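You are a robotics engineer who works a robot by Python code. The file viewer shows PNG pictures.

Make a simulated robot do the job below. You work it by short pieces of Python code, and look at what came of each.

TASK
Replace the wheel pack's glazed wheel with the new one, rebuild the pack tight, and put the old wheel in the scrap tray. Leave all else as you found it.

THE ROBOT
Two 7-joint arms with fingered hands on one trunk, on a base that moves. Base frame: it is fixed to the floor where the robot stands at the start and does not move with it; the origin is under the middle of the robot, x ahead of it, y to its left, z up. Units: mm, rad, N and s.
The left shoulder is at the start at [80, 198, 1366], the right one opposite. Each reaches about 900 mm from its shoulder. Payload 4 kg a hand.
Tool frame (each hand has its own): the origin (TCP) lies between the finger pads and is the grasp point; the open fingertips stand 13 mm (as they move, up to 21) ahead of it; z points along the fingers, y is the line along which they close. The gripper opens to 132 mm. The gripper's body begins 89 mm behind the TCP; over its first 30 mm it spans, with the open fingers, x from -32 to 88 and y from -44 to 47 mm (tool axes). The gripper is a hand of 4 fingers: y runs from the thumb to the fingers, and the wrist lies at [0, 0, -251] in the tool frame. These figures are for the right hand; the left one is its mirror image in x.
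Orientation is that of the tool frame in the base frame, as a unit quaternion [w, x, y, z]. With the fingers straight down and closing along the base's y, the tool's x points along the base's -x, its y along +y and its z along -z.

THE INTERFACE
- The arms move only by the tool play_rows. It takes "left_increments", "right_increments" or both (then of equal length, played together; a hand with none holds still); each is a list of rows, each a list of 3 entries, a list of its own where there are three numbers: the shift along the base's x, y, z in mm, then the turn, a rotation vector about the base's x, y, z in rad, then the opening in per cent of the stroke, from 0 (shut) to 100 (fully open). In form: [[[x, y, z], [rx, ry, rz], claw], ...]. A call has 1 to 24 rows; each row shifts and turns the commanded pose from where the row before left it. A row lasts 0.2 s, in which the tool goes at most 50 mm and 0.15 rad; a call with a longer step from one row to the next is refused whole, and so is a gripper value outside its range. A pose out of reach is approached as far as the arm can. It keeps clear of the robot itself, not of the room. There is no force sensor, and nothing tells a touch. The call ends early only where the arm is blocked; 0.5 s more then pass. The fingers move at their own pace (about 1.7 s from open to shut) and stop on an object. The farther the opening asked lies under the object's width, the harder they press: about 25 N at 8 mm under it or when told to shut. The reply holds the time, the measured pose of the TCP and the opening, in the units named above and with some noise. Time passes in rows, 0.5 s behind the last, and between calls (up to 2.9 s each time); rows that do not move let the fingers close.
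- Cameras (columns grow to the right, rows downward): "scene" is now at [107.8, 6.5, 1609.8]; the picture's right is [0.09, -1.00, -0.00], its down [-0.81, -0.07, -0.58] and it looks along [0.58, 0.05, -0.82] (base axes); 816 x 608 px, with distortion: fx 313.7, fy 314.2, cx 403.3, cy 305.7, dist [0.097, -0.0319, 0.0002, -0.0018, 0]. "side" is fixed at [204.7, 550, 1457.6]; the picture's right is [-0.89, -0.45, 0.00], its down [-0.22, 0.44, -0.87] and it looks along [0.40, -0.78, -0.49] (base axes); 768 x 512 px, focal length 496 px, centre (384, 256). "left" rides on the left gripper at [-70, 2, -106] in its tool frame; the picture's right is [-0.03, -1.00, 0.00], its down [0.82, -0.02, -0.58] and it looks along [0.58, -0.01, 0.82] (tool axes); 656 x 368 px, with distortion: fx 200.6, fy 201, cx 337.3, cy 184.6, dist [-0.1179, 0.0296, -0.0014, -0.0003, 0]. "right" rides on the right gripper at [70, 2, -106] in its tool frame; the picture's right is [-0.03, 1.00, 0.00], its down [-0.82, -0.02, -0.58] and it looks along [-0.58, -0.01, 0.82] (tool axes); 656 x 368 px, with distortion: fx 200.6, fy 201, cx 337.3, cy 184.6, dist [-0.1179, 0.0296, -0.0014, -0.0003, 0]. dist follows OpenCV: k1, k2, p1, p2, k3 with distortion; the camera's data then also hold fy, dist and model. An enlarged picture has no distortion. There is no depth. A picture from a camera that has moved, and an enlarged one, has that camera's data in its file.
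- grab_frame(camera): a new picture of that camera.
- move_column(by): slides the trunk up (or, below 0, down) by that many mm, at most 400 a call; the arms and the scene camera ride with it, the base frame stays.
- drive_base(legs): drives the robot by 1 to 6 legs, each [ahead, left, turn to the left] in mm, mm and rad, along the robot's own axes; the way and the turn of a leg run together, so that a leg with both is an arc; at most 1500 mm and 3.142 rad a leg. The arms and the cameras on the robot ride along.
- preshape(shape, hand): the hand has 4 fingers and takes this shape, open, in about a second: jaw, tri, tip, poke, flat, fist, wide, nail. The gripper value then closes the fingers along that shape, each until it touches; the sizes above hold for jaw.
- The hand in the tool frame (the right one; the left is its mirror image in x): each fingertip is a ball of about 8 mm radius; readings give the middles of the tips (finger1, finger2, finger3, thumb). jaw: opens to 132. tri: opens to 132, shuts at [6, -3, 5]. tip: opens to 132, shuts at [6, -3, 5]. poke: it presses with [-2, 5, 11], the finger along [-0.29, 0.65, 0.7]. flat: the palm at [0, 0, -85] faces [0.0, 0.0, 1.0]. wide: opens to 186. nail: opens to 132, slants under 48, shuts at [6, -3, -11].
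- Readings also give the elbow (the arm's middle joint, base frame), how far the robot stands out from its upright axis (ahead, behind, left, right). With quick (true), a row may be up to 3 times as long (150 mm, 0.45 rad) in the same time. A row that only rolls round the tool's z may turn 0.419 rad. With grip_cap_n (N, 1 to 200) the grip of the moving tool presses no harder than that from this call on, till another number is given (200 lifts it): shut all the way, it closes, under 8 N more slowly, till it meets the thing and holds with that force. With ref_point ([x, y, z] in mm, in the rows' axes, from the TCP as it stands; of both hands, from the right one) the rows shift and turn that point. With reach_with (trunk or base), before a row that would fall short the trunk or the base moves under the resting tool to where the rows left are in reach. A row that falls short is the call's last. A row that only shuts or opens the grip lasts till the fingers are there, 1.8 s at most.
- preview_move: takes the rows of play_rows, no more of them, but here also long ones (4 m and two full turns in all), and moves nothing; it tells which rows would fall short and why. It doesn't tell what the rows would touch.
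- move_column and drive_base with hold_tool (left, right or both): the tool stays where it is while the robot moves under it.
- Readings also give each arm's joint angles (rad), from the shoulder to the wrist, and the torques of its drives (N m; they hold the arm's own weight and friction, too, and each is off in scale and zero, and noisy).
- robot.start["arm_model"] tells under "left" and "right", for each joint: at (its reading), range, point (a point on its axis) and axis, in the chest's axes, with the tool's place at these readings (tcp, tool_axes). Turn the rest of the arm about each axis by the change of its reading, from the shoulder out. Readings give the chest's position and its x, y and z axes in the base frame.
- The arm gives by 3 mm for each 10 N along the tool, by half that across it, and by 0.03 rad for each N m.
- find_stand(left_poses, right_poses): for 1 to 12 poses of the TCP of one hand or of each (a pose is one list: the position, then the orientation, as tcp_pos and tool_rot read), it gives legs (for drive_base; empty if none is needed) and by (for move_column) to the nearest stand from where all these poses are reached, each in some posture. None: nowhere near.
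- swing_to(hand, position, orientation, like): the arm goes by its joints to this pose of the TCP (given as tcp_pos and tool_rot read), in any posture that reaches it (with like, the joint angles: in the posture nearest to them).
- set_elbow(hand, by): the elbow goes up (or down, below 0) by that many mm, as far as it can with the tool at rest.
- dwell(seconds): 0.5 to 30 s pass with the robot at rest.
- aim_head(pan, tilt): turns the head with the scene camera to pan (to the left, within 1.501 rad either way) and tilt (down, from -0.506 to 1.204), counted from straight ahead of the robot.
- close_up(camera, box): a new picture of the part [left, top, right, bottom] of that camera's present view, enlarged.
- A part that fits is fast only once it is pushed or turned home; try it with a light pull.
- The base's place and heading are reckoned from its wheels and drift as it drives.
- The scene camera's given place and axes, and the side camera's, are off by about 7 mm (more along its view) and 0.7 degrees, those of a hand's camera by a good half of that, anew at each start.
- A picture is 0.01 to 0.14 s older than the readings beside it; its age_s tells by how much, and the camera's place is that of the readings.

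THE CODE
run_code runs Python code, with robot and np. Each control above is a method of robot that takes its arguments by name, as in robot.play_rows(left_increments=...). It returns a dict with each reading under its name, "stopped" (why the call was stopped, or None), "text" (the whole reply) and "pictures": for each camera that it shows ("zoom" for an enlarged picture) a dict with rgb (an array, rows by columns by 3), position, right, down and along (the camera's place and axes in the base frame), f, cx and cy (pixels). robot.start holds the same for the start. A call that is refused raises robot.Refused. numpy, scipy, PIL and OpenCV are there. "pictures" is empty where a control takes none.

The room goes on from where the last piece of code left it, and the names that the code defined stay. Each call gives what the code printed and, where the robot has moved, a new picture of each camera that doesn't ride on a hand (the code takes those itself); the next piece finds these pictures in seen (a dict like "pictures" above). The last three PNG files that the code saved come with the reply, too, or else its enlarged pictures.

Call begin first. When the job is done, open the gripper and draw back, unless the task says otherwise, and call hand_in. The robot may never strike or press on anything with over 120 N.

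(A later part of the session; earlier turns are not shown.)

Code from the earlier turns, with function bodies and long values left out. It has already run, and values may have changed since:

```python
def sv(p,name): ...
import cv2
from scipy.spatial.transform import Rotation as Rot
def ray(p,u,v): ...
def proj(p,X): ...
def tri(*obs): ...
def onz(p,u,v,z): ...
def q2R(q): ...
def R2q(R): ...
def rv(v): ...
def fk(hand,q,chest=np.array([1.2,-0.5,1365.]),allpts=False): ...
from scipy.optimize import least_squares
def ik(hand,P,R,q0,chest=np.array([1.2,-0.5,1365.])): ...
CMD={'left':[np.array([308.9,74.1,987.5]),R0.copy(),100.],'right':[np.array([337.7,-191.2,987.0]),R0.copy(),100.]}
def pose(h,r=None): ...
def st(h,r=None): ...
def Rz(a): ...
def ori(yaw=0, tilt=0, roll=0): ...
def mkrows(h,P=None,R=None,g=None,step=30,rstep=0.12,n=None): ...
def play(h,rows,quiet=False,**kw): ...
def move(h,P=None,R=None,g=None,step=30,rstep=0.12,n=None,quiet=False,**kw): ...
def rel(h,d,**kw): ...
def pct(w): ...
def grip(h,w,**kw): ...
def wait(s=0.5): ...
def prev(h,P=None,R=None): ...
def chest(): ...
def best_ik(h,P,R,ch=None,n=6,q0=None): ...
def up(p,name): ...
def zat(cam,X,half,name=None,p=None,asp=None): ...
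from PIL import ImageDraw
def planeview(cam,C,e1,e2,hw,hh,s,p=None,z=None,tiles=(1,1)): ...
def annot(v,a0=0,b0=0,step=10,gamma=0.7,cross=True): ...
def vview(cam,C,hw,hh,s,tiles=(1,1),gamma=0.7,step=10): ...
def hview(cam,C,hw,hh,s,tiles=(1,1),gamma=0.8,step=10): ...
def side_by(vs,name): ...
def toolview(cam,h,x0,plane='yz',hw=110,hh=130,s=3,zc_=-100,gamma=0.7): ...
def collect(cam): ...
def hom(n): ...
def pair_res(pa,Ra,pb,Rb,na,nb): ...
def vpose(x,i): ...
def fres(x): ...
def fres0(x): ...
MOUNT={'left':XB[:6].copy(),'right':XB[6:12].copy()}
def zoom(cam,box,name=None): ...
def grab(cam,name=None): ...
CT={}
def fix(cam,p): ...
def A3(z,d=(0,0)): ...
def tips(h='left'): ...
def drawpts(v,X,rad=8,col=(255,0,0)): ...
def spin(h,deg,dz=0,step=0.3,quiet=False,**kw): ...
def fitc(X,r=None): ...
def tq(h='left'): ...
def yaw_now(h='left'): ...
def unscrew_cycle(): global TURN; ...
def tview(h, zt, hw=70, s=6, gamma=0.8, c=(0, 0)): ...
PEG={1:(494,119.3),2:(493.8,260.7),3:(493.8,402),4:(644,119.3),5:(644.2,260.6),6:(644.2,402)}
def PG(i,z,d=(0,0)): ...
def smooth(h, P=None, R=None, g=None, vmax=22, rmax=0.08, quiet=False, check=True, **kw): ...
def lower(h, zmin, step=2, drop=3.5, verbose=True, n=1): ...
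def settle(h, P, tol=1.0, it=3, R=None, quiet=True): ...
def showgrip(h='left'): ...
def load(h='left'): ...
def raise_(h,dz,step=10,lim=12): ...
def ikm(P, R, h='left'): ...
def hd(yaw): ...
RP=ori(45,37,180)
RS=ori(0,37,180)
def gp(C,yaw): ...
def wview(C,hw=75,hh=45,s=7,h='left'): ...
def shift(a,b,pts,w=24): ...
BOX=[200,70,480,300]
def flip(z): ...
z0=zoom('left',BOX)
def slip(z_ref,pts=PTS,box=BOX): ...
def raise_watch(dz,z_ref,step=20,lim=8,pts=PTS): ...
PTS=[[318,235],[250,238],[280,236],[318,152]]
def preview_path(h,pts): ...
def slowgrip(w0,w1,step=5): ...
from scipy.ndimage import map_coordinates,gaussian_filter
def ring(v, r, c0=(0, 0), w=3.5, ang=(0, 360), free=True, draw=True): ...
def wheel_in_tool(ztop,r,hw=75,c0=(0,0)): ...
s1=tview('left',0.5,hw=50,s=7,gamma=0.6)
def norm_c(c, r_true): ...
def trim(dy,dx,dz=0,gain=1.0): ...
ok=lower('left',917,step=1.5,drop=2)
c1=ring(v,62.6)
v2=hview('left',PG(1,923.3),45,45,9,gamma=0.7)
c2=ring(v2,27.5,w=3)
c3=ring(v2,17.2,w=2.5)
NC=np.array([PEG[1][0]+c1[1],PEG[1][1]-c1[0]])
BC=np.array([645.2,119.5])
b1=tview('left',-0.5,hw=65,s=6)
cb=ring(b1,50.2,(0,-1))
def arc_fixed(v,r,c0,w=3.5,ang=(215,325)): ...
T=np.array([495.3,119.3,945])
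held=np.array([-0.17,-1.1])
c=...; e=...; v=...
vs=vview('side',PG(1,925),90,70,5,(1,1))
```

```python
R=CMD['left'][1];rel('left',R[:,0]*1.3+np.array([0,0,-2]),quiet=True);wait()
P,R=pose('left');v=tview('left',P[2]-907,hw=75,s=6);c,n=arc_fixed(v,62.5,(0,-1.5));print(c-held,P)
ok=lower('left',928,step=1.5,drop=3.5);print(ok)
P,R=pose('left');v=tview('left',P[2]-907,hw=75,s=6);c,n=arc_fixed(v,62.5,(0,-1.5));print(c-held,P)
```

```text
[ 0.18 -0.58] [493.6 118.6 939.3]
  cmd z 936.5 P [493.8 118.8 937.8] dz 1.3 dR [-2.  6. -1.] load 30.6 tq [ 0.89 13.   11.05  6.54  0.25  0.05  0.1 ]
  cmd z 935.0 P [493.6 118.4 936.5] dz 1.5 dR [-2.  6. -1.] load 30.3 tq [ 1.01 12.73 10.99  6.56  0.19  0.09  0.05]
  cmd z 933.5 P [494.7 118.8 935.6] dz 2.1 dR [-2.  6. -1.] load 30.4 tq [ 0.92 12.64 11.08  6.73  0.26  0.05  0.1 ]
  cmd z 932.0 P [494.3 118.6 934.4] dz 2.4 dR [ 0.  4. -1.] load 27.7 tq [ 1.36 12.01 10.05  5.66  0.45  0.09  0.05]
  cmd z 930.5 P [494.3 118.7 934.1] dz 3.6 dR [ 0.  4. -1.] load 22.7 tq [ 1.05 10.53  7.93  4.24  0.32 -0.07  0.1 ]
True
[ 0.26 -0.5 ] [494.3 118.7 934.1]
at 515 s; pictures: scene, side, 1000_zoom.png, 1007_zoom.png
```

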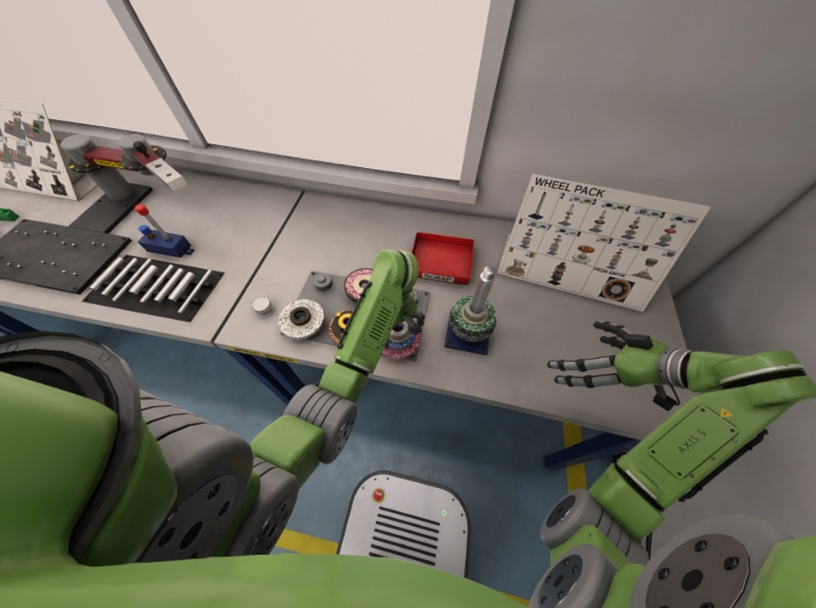

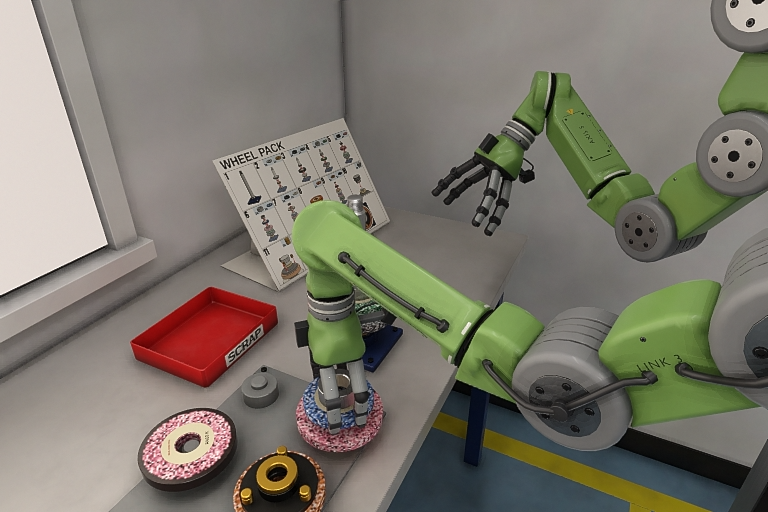

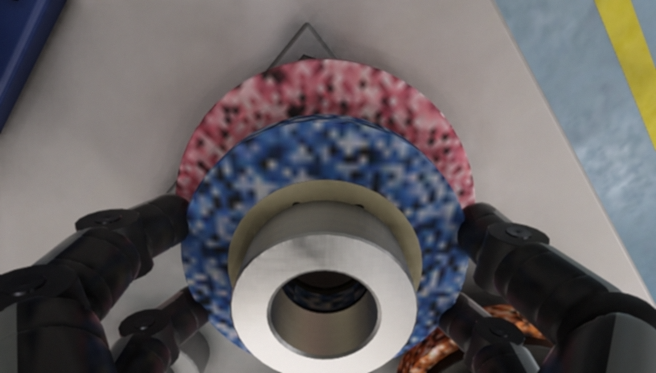

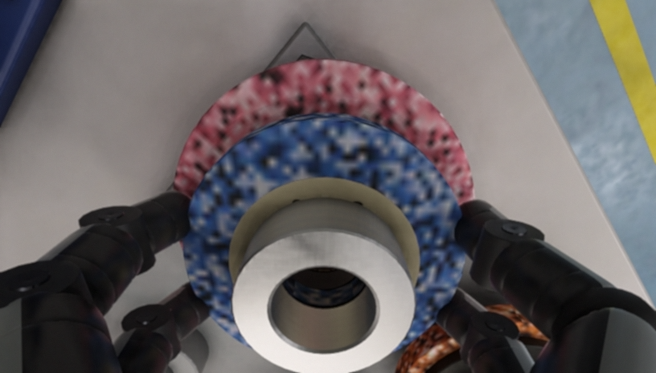

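```python
rel('left',[0,0,1.5],quiet=True);grip('left',92,quiet=True);grip('left',115)
smooth('left',CMD['left'][0]+[0,0,30],vmax=10);smooth('left',CMD['left'][0]+[0,0,60],g=100);wait()
v=hview('left',PG(1,936),75,75,5.5,gamma=0.8);print('blue',ring(v,50.1));v2=hview('left',PG(1,961),45,45,9,gamma=0.8);print('grey',ring(v2,27.5,w=3));v3=hview('left',PG(1,907),75,75,5.5,gamma=0.8);print('pink',ring(v3,62.5,ang=(230,400)));side_by([v,v2],'a.png')
NEWC=np.array([493.4,118.6,899.3]);T=NEWC+[0,0,-3]-0.3*hd(45)
smooth('left',T+[0,0,110],RP,rmax=0.12)
smooth('left',T+[0,0,35],vmax=15);settle('left',T+[0,0,35],1.0,it=2)
smooth('left',CMD['left'][0]+[0,0,-35],vmax=10);wait();st('left');print(T,tq())
flip(zoom('left',BOX)).save('b.png')
```

```text
left t 517.5 P [493.9 118.8 934.2] dP [0.17 0.9  2.18] dR(mrad) [-5.  2.  0.] w 115.8 q [-0.18 -0.04  0.62  1.25  2.29  2.32  1.69] stop None
left t 518.8 P [494.3 117.9 963.9] dP [0.57 0.   1.88] dR(mrad) [-5.  2.  0.] w 115.9 q [-0.19 -0.06  0.71  1.25  2.2   2.44  1.6 ] stop None
left t 520.2 P [ 492.6  118.7 1022.8] dP [-1.13  0.8   0.78] dR(mrad) [-5.  2.  0.] w 132.0 q [-0.18 -0.13  0.96  1.18  2.    2.69  1.4 ] stop None
blue [ 0.18 -1.31 49.79 94.  ]
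grey [  0.23  -1.31  27.25 168.  ]
pink [ 0.68 -0.92 62.54 52.  ]
left t 522.7 P [ 493.   118.8 1007.7] dP [-0.19  0.41  1.4 ] dR(mrad) [-1.  1. -2.] w 132.0 q [-0.54 -0.27  0.7   1.5   1.78  2.13  2.  ] stop None
left t 524.6 P [494.4 120.2 931. ] dP [ 1.21  1.81 -0.3 ] dR(mrad) [-1.  1. -2.] w 132.0 q [-0.54 -0.21  0.52  1.43  1.92  1.89  2.24] stop None
left t 526.7 P [493.  117.8 931.7] dP [0.59 0.61 0.4 ] dR(mrad) [-2. -0. -3.] w 132.0 q [-0.55 -0.21  0.52  1.43  1.91  1.89  2.25] stop None
left t 528.3 P [493.  118.2 896.9] dP [0.59 1.01 0.6 ] dR(mrad) [-2. -0. -3.] w 132.0 q [-0.55 -0.18  0.44  1.38  1.96  1.78  2.35] stop None
left t 528.8 P [492.9 118.3 896.7] dP [0.49 1.11 0.4 ] dR(mrad) [-2. -0. -3.] w 132.0 q [-0.55 -0.18  0.44  1.38  1.96  1.78  2.35] stop None
[493.19 118.39 896.3 ] [ 1.06  8.03  7.63  5.28 -0.4  -0.41  0.09]
at 529 s; pictures: scene, side, a.png, b.png
```

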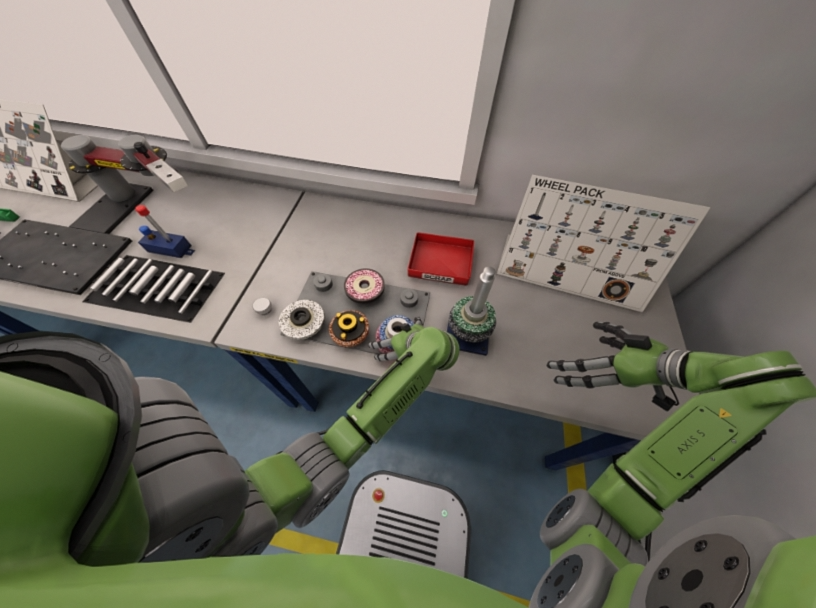

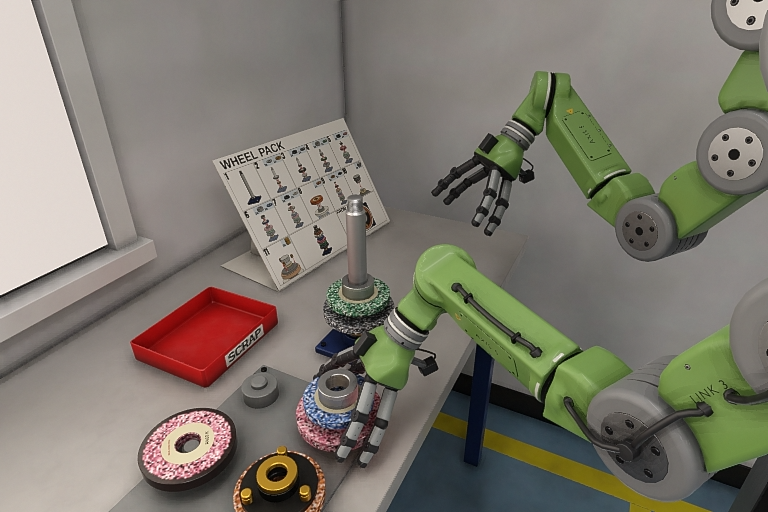

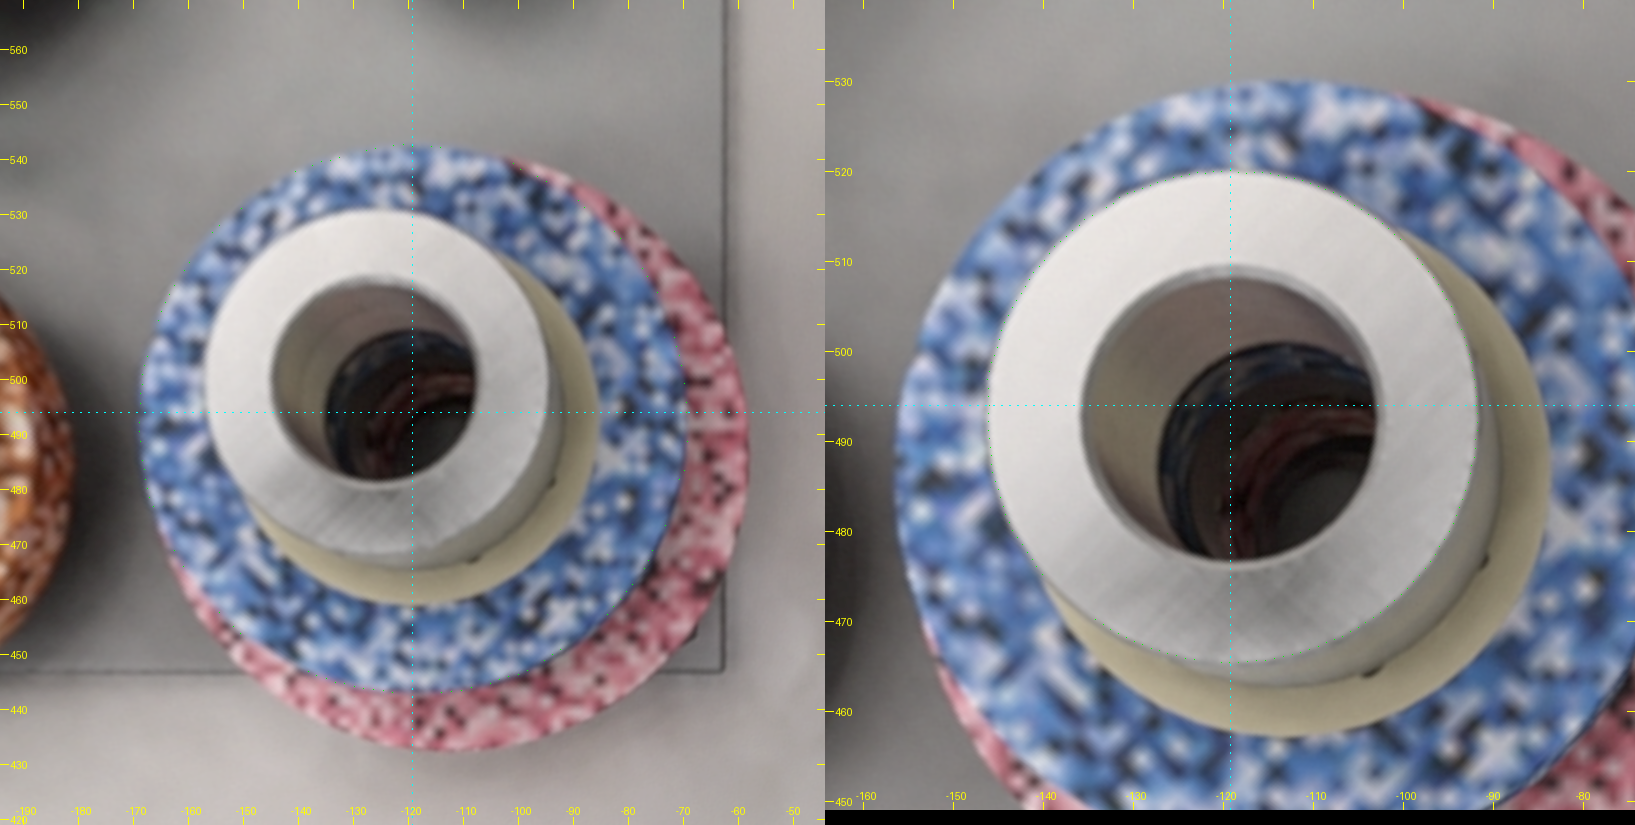

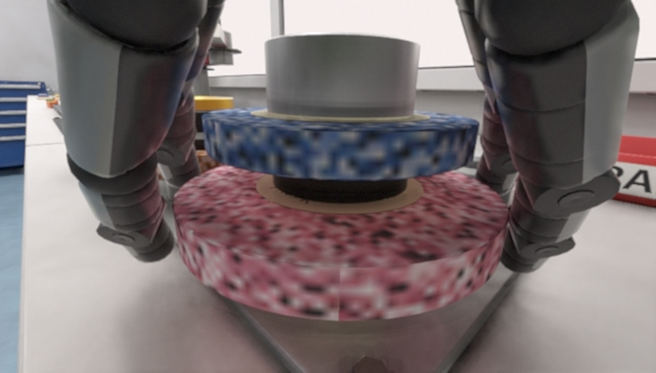

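```python
rel('left',np.array([0,0,-3])+0.8*hd(45),quiet=True);wait();st('left')
za=zoom('left',BOX)
slowgrip(122,106,4)
zb=zoom('left',BOX);zn0=zb
raise_('left',8,step=8,lim=22);wait()
s,zc2=slip(zn0,PTS);print(s.ravel())
side_by([flip(z0),flip(zb)],'a.png');flip(zc2).save('b.png')
```

```text
left t 530.0 P [494.9 117.6 894.2] dP [ 1.92 -0.16  0.9 ] dR(mrad) [-2. -0. -3.] w 132.0 q [-0.55 -0.17  0.43  1.37  1.97  1.77  2.36] stop None
[[-17.9, 62.3, 7.3], [17.7, 65.1, 7.8], [17.0, -64.6, 8.0], [-19.1, -64.2, 7.2]] fit [499.92 122.83  65.77] tq [ 1.61  9.03  8.27  5.93 -0.96 -0.68  0.14]
left t 533.7 P [494.8 117.2 893.9] dP [ 1.82 -0.56  0.6 ] dR(mrad) [ 0.  1. -4.] w 123.2 q [-0.55 -0.17  0.43  1.36  1.97  1.77  2.36] stop None
  P [494.3 119.8 896.6] d [ 1.32  2.04 -1.7 ] dR [-2.  2. -5.] load 33.0 w 123.2 tq [ 0.58 12.07 11.81  9.13 -1.97 -1.47  0.14]
  P [493.7 117.9 903. ] d [0.72 0.14 1.7 ] dR [-2.  2. -5.] load 30.7 w 123.2 tq [ 0.62 11.39 11.05  8.28 -1.94 -1.24  0.07]
[ 0.1 -0.2  0.9 -0.   0.3  0.1 -0.1  0.2]
at 536 s; pictures: scene, side, a.png, b.png
```

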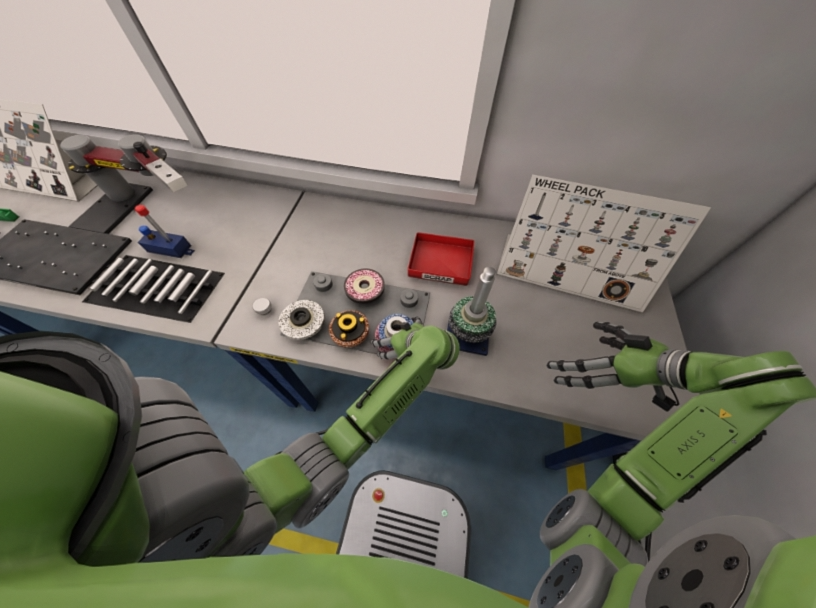

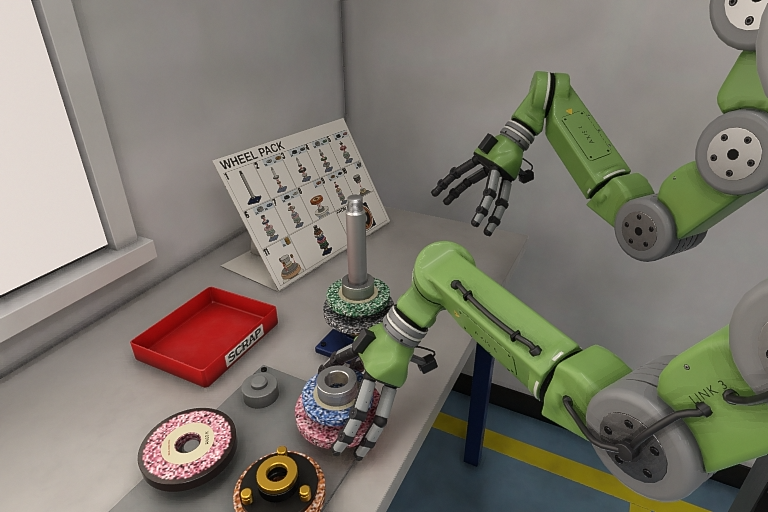

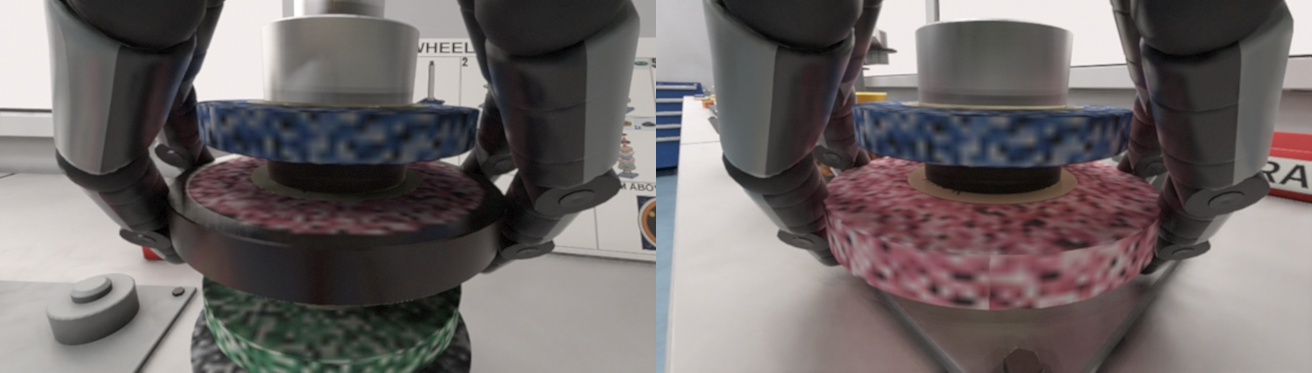

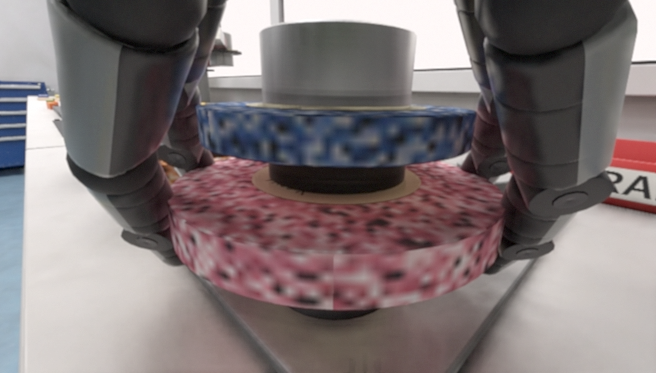

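```python
smooth('left',CMD['left'][0]+[0,0,25],vmax=12)
smooth('left',[520,100,1185],ori(15,37,180),vmax=25);print(slip(zn0,PTS)[0].ravel())
smooth('left',A3(1185,(-0.3,0)),RS,vmax=22);print(slip(zn0,PTS)[0].ravel())
smooth('left',A3(1163,(-0.3,0)),vmax=12);wait();st('left')
vb=vview('right',A3(1160),90,60,5.5,(2,2));vs=vview('side',A3(1160),80,60,5.5,(1,1));side_by([vb,vs],'b.png')
v=vview('left',A3(1150),85,60,5.5,(1,1));v['im'].save('a.png')
```

```text
left t 537.3 P [493.2 119.  927. ] dP [0.22 1.24 0.7 ] dR(mrad) [-4.  2. -6.] w 123.2 q [-0.55 -0.21  0.5   1.43  1.92  1.88  2.26] stop None
left t 541.0 P [ 521.5   99.2 1184.5] dP [ 1.5 -0.8 -0.5] dR(mrad) [-4.  7.  2.] w 122.1 q [-0.43 -0.34  1.16  1.59  1.85  2.37  1.15] stop None
[ 0.8  4.  -1.7  2.9  1.1  2.4 -0.2  2. ]
left t 544.8 P [ 567.3  -70.6 1186. ] dP [-0.   1.1  1. ] dR(mrad) [-3.  7.  3.] w 122.0 q [-0.68  0.09  0.93  1.29  1.97  2.21  1.28] stop None
[ 2.   5.3 -2.6  3.8  2.1  3.4 -0.2  2.8]
left t 545.9 P [ 567.3  -70.4 1163.6] dP [-0.   1.3  0.6] dR(mrad) [-1.  5.  2.] w 122.0 q [-0.68  0.09  0.88  1.32  1.99  2.17  1.31] stop None
left t 546.4 P [ 567.3  -70.4 1163.8] dP [-0.   1.3  0.8] dR(mrad) [-1.  7.  4.] w 122.0 q [-0.67  0.09  0.88  1.32  1.99  2.17  1.31] stop None
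at 546 s; pictures: scene, side, b.png, a.png
```

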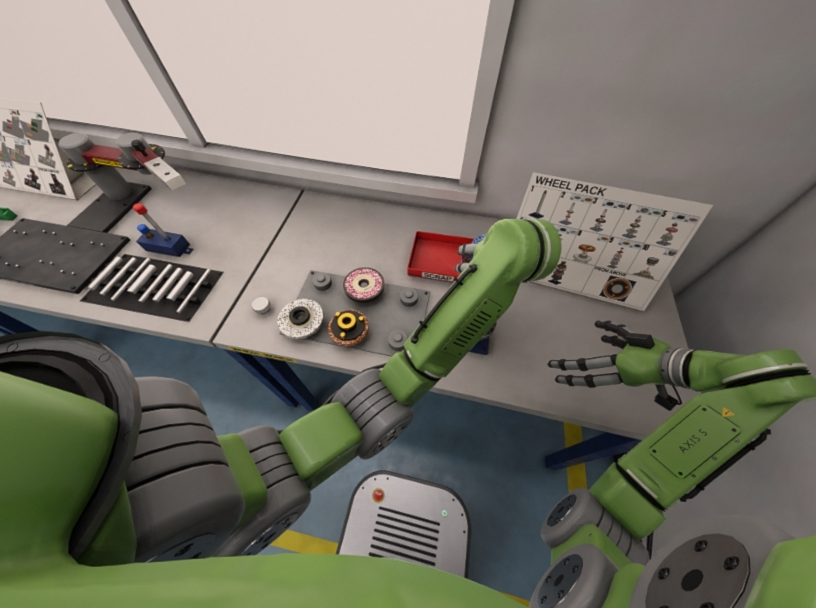

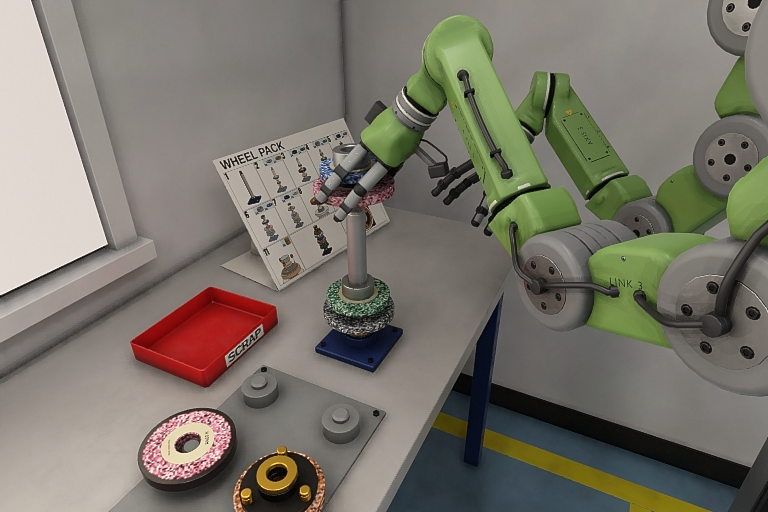

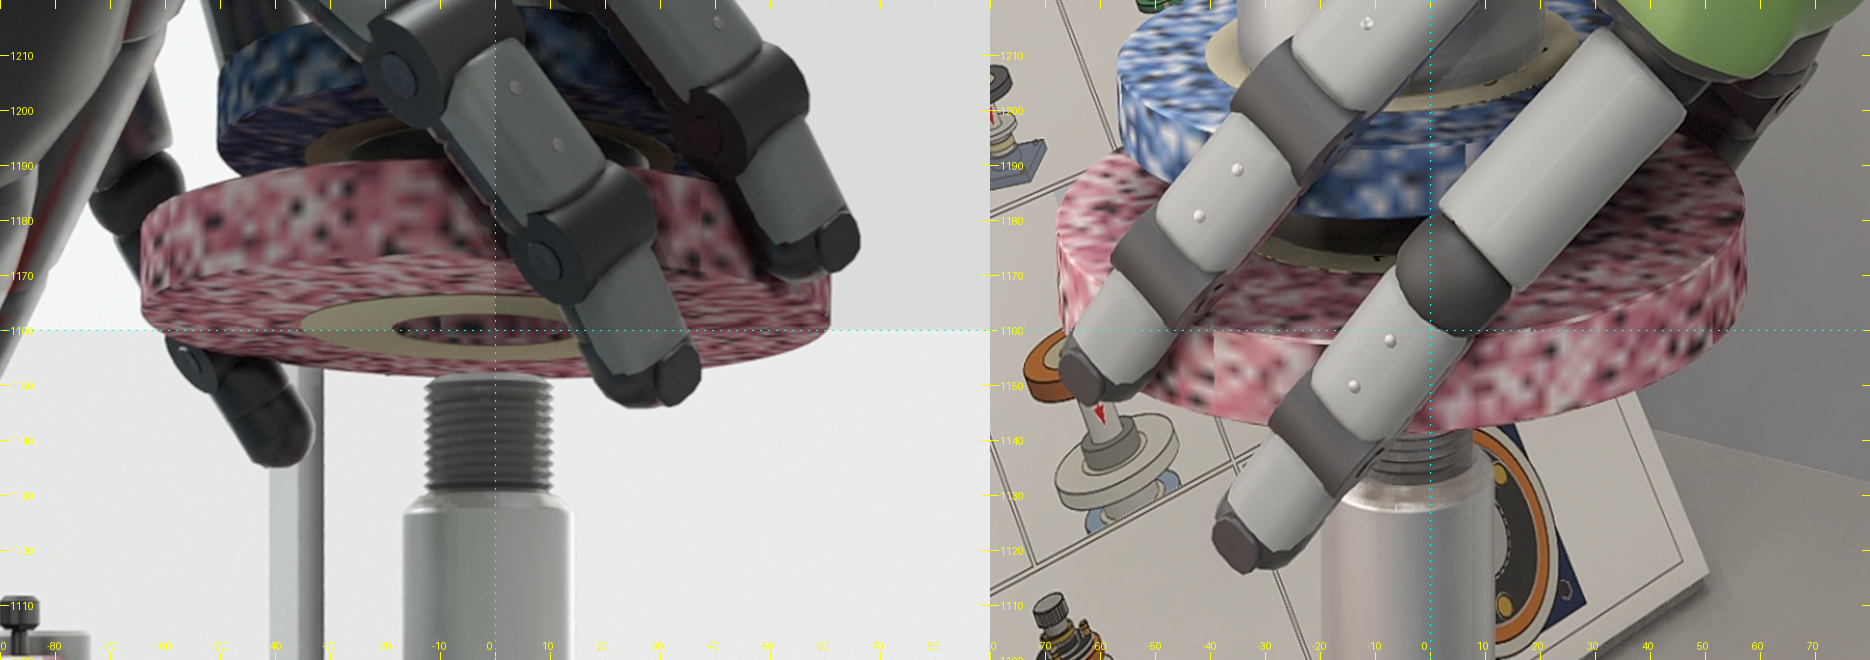

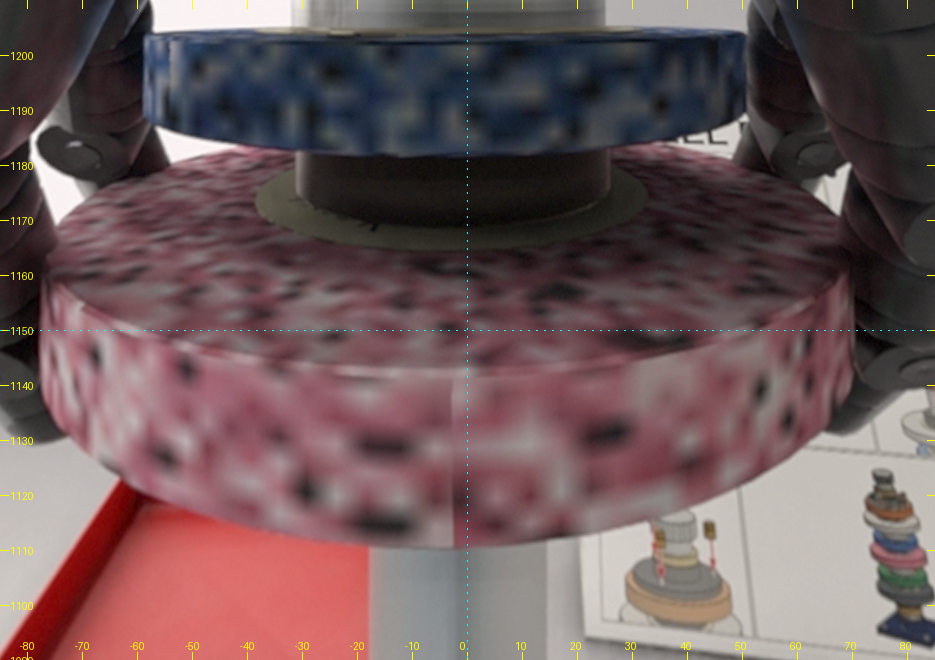

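```python
smooth('left',CMD['left'][0]+[-0.4,-1.3,-12],ori(0,38.3,180),vmax=6)
def descend(z1,step=6,drop=6,z_ref=None,pts=PTS,lim=8):
    l0=load();s0=slip(z_ref,pts)[0] if z_ref is not None else None
    while CMD['left'][0][2]>z1+1e-6:
        s=min(step,CMD['left'][0][2]-z1);rel('left',[0,0,-s],n=max(1,int(round(s/3))),quiet=True);P,R=pose('left')
        sh=slip(z_ref,pts)[0]-s0 if z_ref is not None else np.zeros((1,2))
        print('P',P,'d',P-CMD['left'][0],'dR',np.round(1000*Rot.from_matrix(R@CMD['left'][1].T).as_rotvec()),'load %.1f'%load(),tq(),'slip',sh.ravel())
        if load()<l0-drop or np.median(np.abs(sh).max(1))>lim: print('CHECK');return False
    return True
descend(1112,z_ref=zn0)
vb=vview('right',A3(1130),90,60,5.5,(2,2));vb['im'].save('b.png');flip(zoom('left',BOX)).save('a.png')
```

```text
left t 547.7 P [ 567.8  -70.6 1152.1] dP [0.9 2.4 1.1] dR(mrad) [-2.  4. -1.] w 122.0 q [-0.68  0.06  0.84  1.36  2.02  2.1   1.36] stop None
P [ 567.   -71.6 1144.8] d [ 0.1  1.4 -0.2] dR [-1.  4. -3.] load 42.5 [ 1.   18.66 14.98  8.86 -0.83 -2.03  0.13] slip [ 0.4  0.6 -3.2  0.5  0.1  0.   0.2 -0.1]
P [ 566.7  -70.2 1139.7] d [-0.2  2.8  0.7] dR [-2.  4. -1.] load 42.1 [ 1.08 18.55 14.94  8.61 -0.92 -1.9   0.05] slip [  0.6   0.7 -18.1   5.2   0.4   0.    0.4   0. ]
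P [ 566.2  -71.9 1133.9] d [-0.7  1.1  0.9] dR [-2.  4. -1.] load 42.3 [ 0.56 18.94 14.76  8.61 -0.85 -1.99  0.1 ] slip [ 0.3  0.5 -2.9  0.4  0.   0.2  0.3  0. ]
P [ 567.   -71.7 1129. ] d [0.1 1.3 2. ] dR [-2.  4. -1.] load 42.4 [ 0.93 18.45 15.03  8.94 -0.98 -1.93  0.05] slip [ 0.1  0.3 -1.2  0.2 -0.2  0.3  0.1  0.2]
P [ 566.9  -72.4 1121.8] d [-0.   0.6  0.8] dR [-1.  4. -3.] load 42.8 [ 1.   18.78 15.05  8.95 -0.97 -1.98  0.11] slip [ 0.4  0.7 -5.2  1.1  0.2  0.3  0.3  0.2]
P [ 566.7  -71.7 1115.8] d [-0.2  1.3  0.8] dR [-2.  4. -1.] load 42.6 [ 1.03 18.28 15.16  9.19 -0.99 -2.07  0.06] slip [ 0.3  0.7 -2.   0.7  0.2  0.5  0.5  0.5]
P [ 567.1  -72.1 1113.4] d [0.2 0.9 1.4] dR [-2.  2. -1.] load 39.5 [ 0.88 18.01 13.68  7.85 -0.75 -1.79  0.1 ] slip [ 1.6  1.1 -2.8  1.1  1.   0.7  0.6  0.9]
at 554 s; pictures: scene, side, b.png, a.png
```

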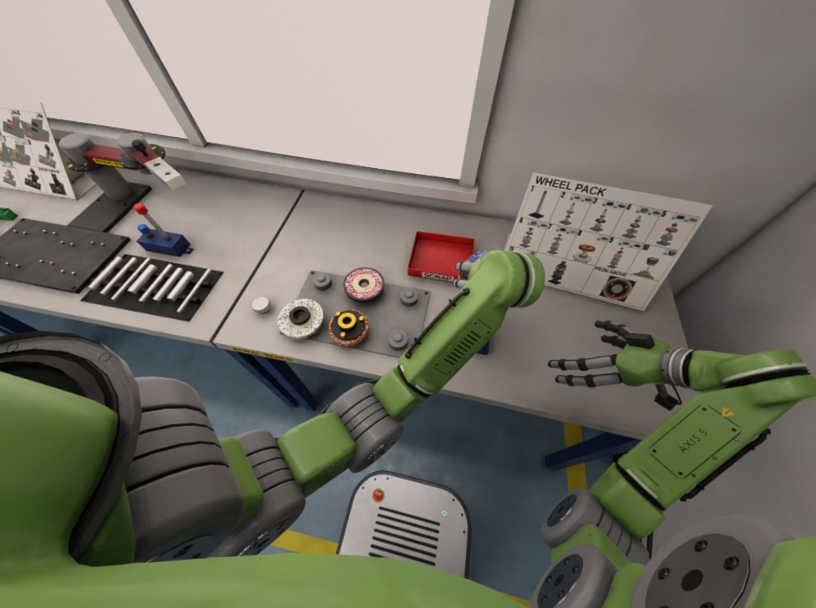

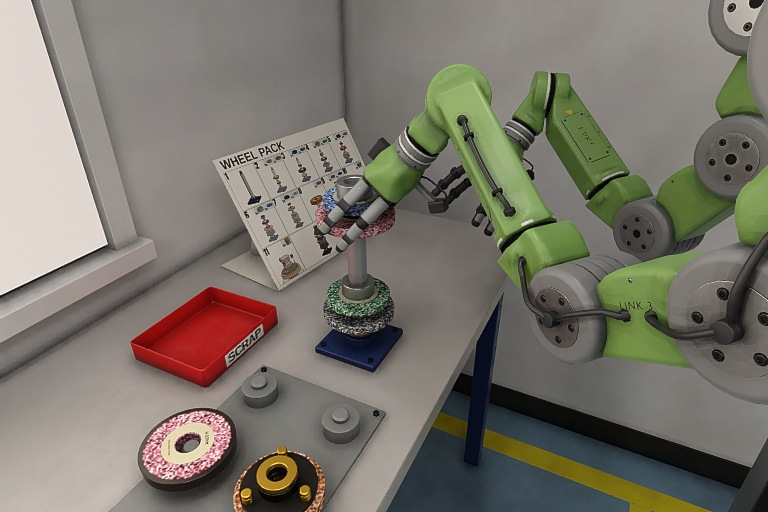

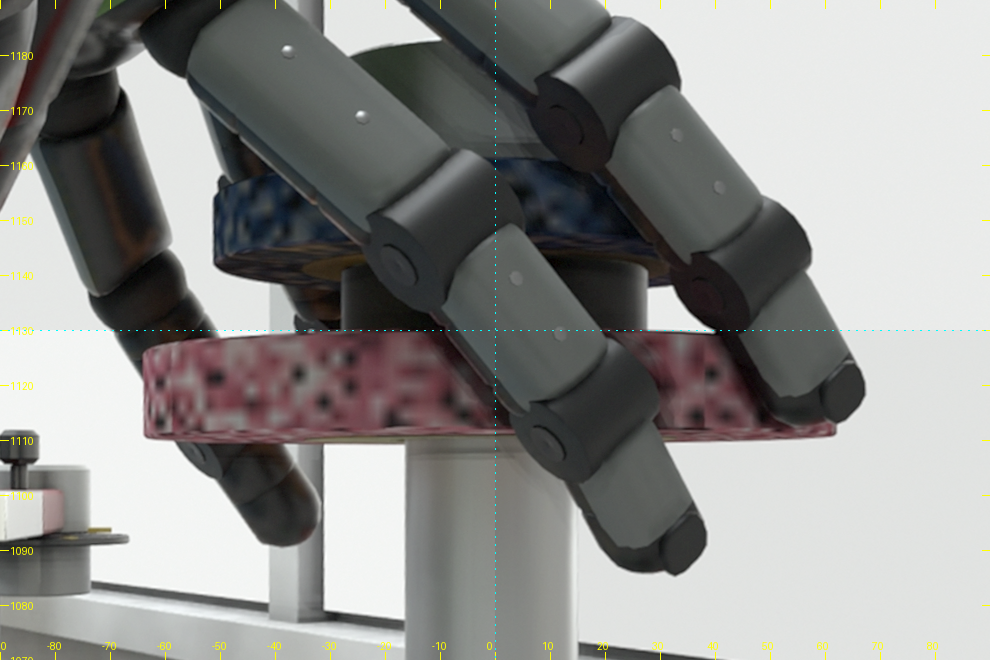

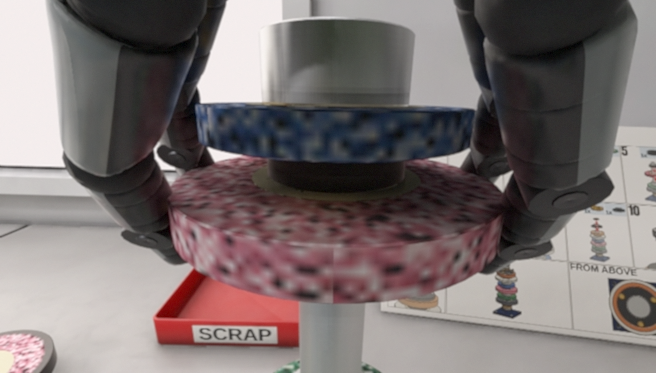

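```python
PTS=[[318,235],[400,238],[280,236],[318,152]]
descend(1104,step=2,z_ref=zn0,pts=PTS,lim=12)
vb=vview('right',A3(1130),90,60,5.5,(2,2));vb['im'].save('b.png');flip(zoom('left',BOX)).save('a.png')
```

```text
P [ 567.   -71.8 1110.3] d [0.1 1.2 0.3] dR [-1.  5. -4.] load 42.9 [ 1.28 18.35 15.15  9.35 -1.09 -2.19  0.13] slip [ 0.6 -0.7  1.1 -0.5  0.4 -0.6 -0.1 -0.3]
P [ 566.6  -71.7 1109. ] d [-0.3  1.3  1. ] dR [-1.  5. -4.] load 41.4 [ 1.55 17.74 14.59  9.09 -1.15 -2.09  0.13] slip [ 0.5 -0.4  1.  -0.2  0.4 -0.4 -0.1  0. ]
P [ 567.5  -71.7 1106.7] d [0.6 1.3 0.7] dR [-1.  5. -3.] load 42.0 [ 1.78 17.98 14.94  9.12 -1.13 -2.12  0.05] slip [ 0.1 -0.7  0.9 -0.8  0.  -0.2 -0.5  0.2]
P [ 565.5  -71.8 1105. ] d [-1.4  1.2  1. ] dR [-1.  5. -3.] load 41.5 [ 1.49 17.81 14.76  8.98 -1.16 -1.99  0.07] slip [ 0.3 -0.5  0.8 -0.4  0.2 -0.3 -0.5  0.1]
at 557 s; pictures: scene, side, b.png, a.png
```

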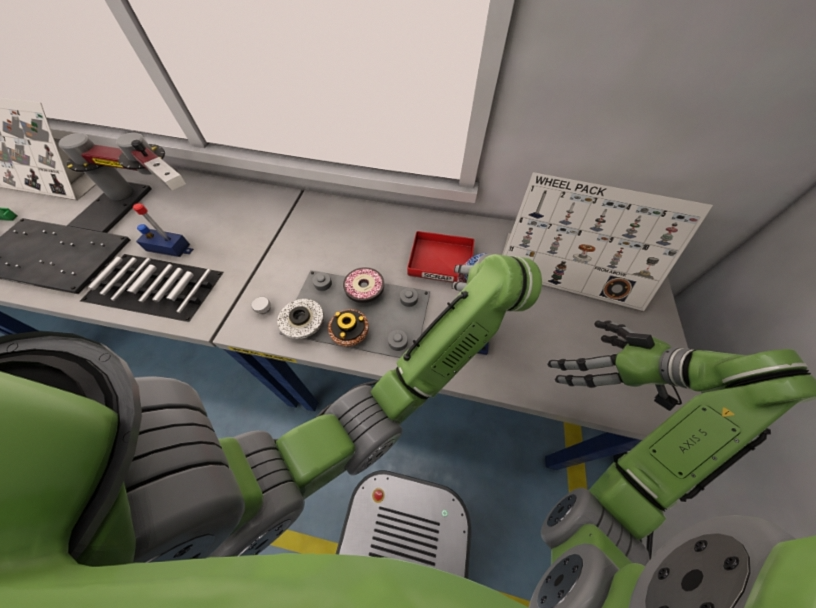

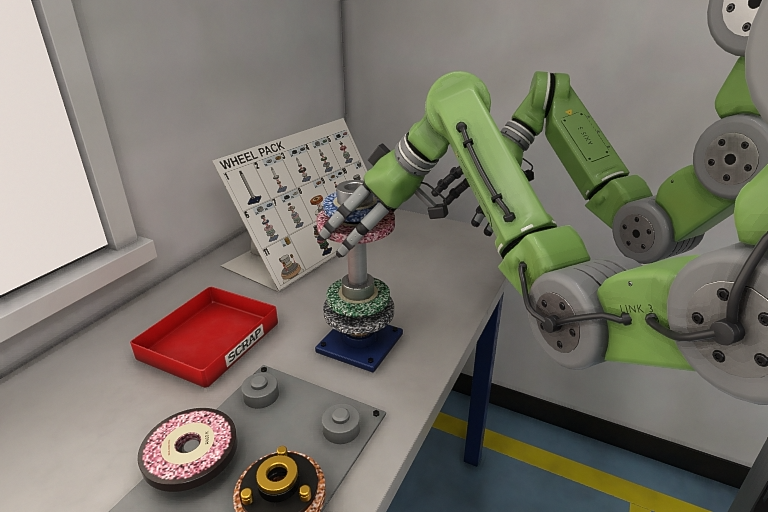

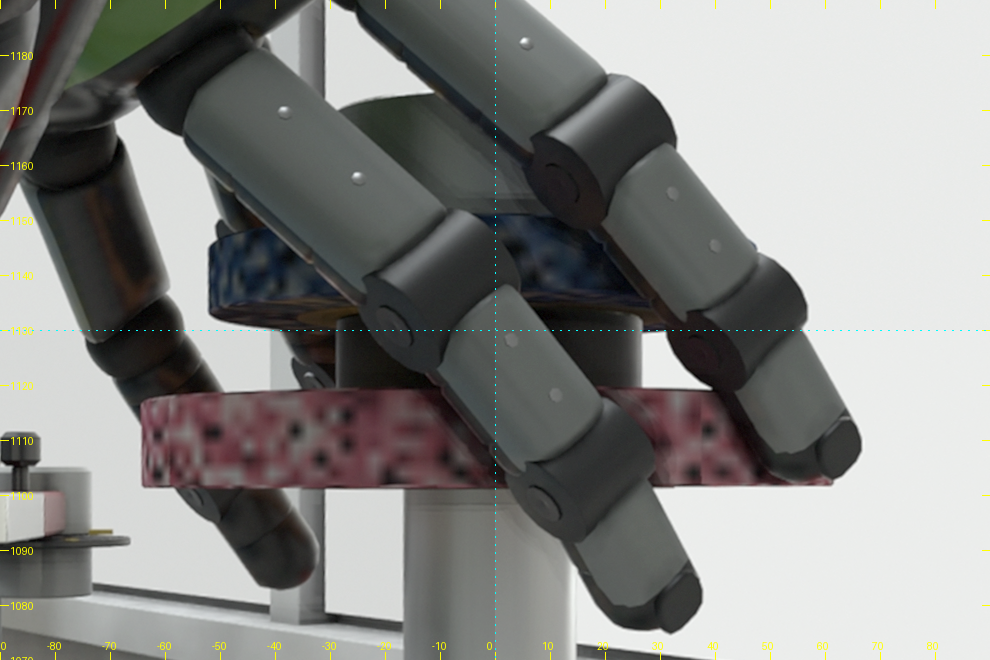

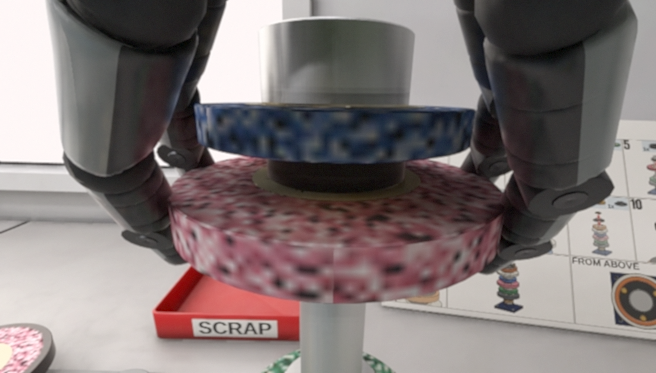

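```python
if descend(1076,step=3,z_ref=zn0,pts=PTS,lim=12,drop=5):
    descend(1010,step=11,z_ref=zn0,pts=PTS,lim=12,drop=6)
vb=vview('right',A3(1060),100,100,4.5,(2,2));vb['im'].save('b.png');flip(zoom('left',BOX)).save('a.png')
```

```text
P [ 565.8  -71.8 1102.2] d [-1.1  1.2  1.2] dR [-1.  5. -3.] load 42.6 [ 0.88 18.38 14.99  9.2  -0.95 -2.04  0.07] slip [ 0.3  0.1  0.   0.3  0.4 -0.1  0.2  0. ]
P [ 566.7  -72.  1099.8] d [-0.2  1.   1.8] dR [-1.  4. -3.] load 42.5 [ 1.7  18.24 14.99  9.27 -1.42 -2.14  0.08] slip [ 0.1 -0.1  0.2  0.2 -0.1 -0.2  0.2  0. ]
P [ 566.8  -71.9 1095.5] d [-0.1  1.1  0.5] dR [-2.  4. -1.] load 42.2 [ 1.41 17.8  15.08  9.33 -1.44 -2.11  0.12] slip [-2.7  0.7 -3.3  0.9 -2.7  0.   0.1  0.2]
P [ 566.6  -71.  1092.7] d [-0.3  2.   0.7] dR [-2.  4. -1.] load 41.4 [ 1.69 17.62 14.65  9.17 -1.25 -2.03  0.1 ] slip [-3.2  1.  -3.8  0.9 -3.2  0.7  0.1  0.7]
P [ 566.1  -71.8 1090.2] d [-0.8  1.2  1.2] dR [-2.  4. -1.] load 42.9 [ 0.77 18.58 15.    9.31 -1.01 -2.03  0.07] slip [-3.2  0.6 -3.9  0.3 -3.1  0.2 -0.2  0.2]
P [ 567.2  -71.8 1088. ] d [0.3 1.2 2. ] dR [-3.  4. -3.] load 42.2 [ 0.63 18.9  14.49  8.86 -0.84 -2.05  0.14] slip [-3.2  0.7 -3.7  0.4 -3.1  0.6  0.   0.5]
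P [ 566.5  -70.1 1084.2] d [-0.4  2.9  1.2] dR [-2.  4. -1.] load 42.6 [ 0.34 18.91 14.82  8.91 -0.97 -2.01  0.11] slip [-3.3  0.9 -3.7  0.5 -3.   0.8  0.   0.7]
P [ 566.2  -72.6 1079.8] d [-0.7  0.4 -0.2] dR [ 0.  4. -0.] load 42.8 [ 0.43 18.92 14.81  9.05 -0.94 -1.91  0.06] slip [-2.9  1.3 -3.7  1.3 -2.7  0.6  0.1  0.6]
P [ 566.1  -72.1 1077.3] d [-0.8  0.9  0.3] dR [-3.  7. -3.] load 42.8 [ 1.25 17.95 15.23  9.62 -1.13 -2.03  0.05] slip [-2.9  1.4 -3.8  1.2 -2.9  0.8  0.   0.7]
P [ 566.   -72.  1077.2] d [-0.9  1.   1.2] dR [-3.  7. -3.] load 41.0 [ 1.69 17.45 14.33  9.23 -1.17 -1.97  0.15] slip [-3.2  1.3 -3.9  0.9 -3.1  1.1 -0.2  0.9]
P [ 566.2  -71.9 1066.1] d [-0.7  1.1  1.1] dR [-3.  7. -3.] load 42.1 [ 1.48 17.7  14.81  9.59 -1.03 -2.03  0.06] slip [-0.1  0.3 -0.1 -0.5  0.   0.2  0.   0.2]
P [ 566.2  -72.1 1054.4] d [-0.7  0.9  0.4] dR [ 0.  7. -0.] load 42.6 [ 0.33 18.04 14.84  9.71 -0.74 -2.1   0.07] slip [ 0.4  1.2 -0.2 -0.3  0.5  0.7  0.5  0.8]
P [ 566.8  -71.1 1043.1] d [-0.1  1.9  0.1] dR [-1.  7. -3.] load 42.1 [ 1.63 17.6  14.81  9.67 -1.36 -2.11  0.11] slip [ -0.5   1.6  -1.1   0.5  -0.5   1.  -22.4 -19.9]
P [ 567.4  -71.8 1032.1] d [0.5 1.2 0.1] dR [-1.  7. -3.] load 42.0 [ 1.55 17.5  14.7   9.75 -1.22 -2.03  0.09] slip [ -1.2   1.3  -1.5   0.7  -1.    1.5 -23.6 -15.4]
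P [ 567.2  -71.2 1020.7] d [ 0.3  1.8 -0.3] dR [-3.  7. -3.] load 43.3 [ 1.16 18.46 14.84 10.   -1.19 -2.2   0.11] slip [ -1.5   1.7  -1.8   1.4  -1.3   2.1 -23.6 -14.5]
P [ 565.7  -71.6 1010.3] d [-1.2  1.4  0.3] dR [-1.  7. -3.] load 42.6 [ 1.1  18.41 14.62  9.61 -1.09 -2.    0.1 ] slip [ -1.7   1.9  -1.9   1.6  -1.4   2.4 -26.  -14.8]
at 571 s; pictures: scene, side, b.png, a.png
```

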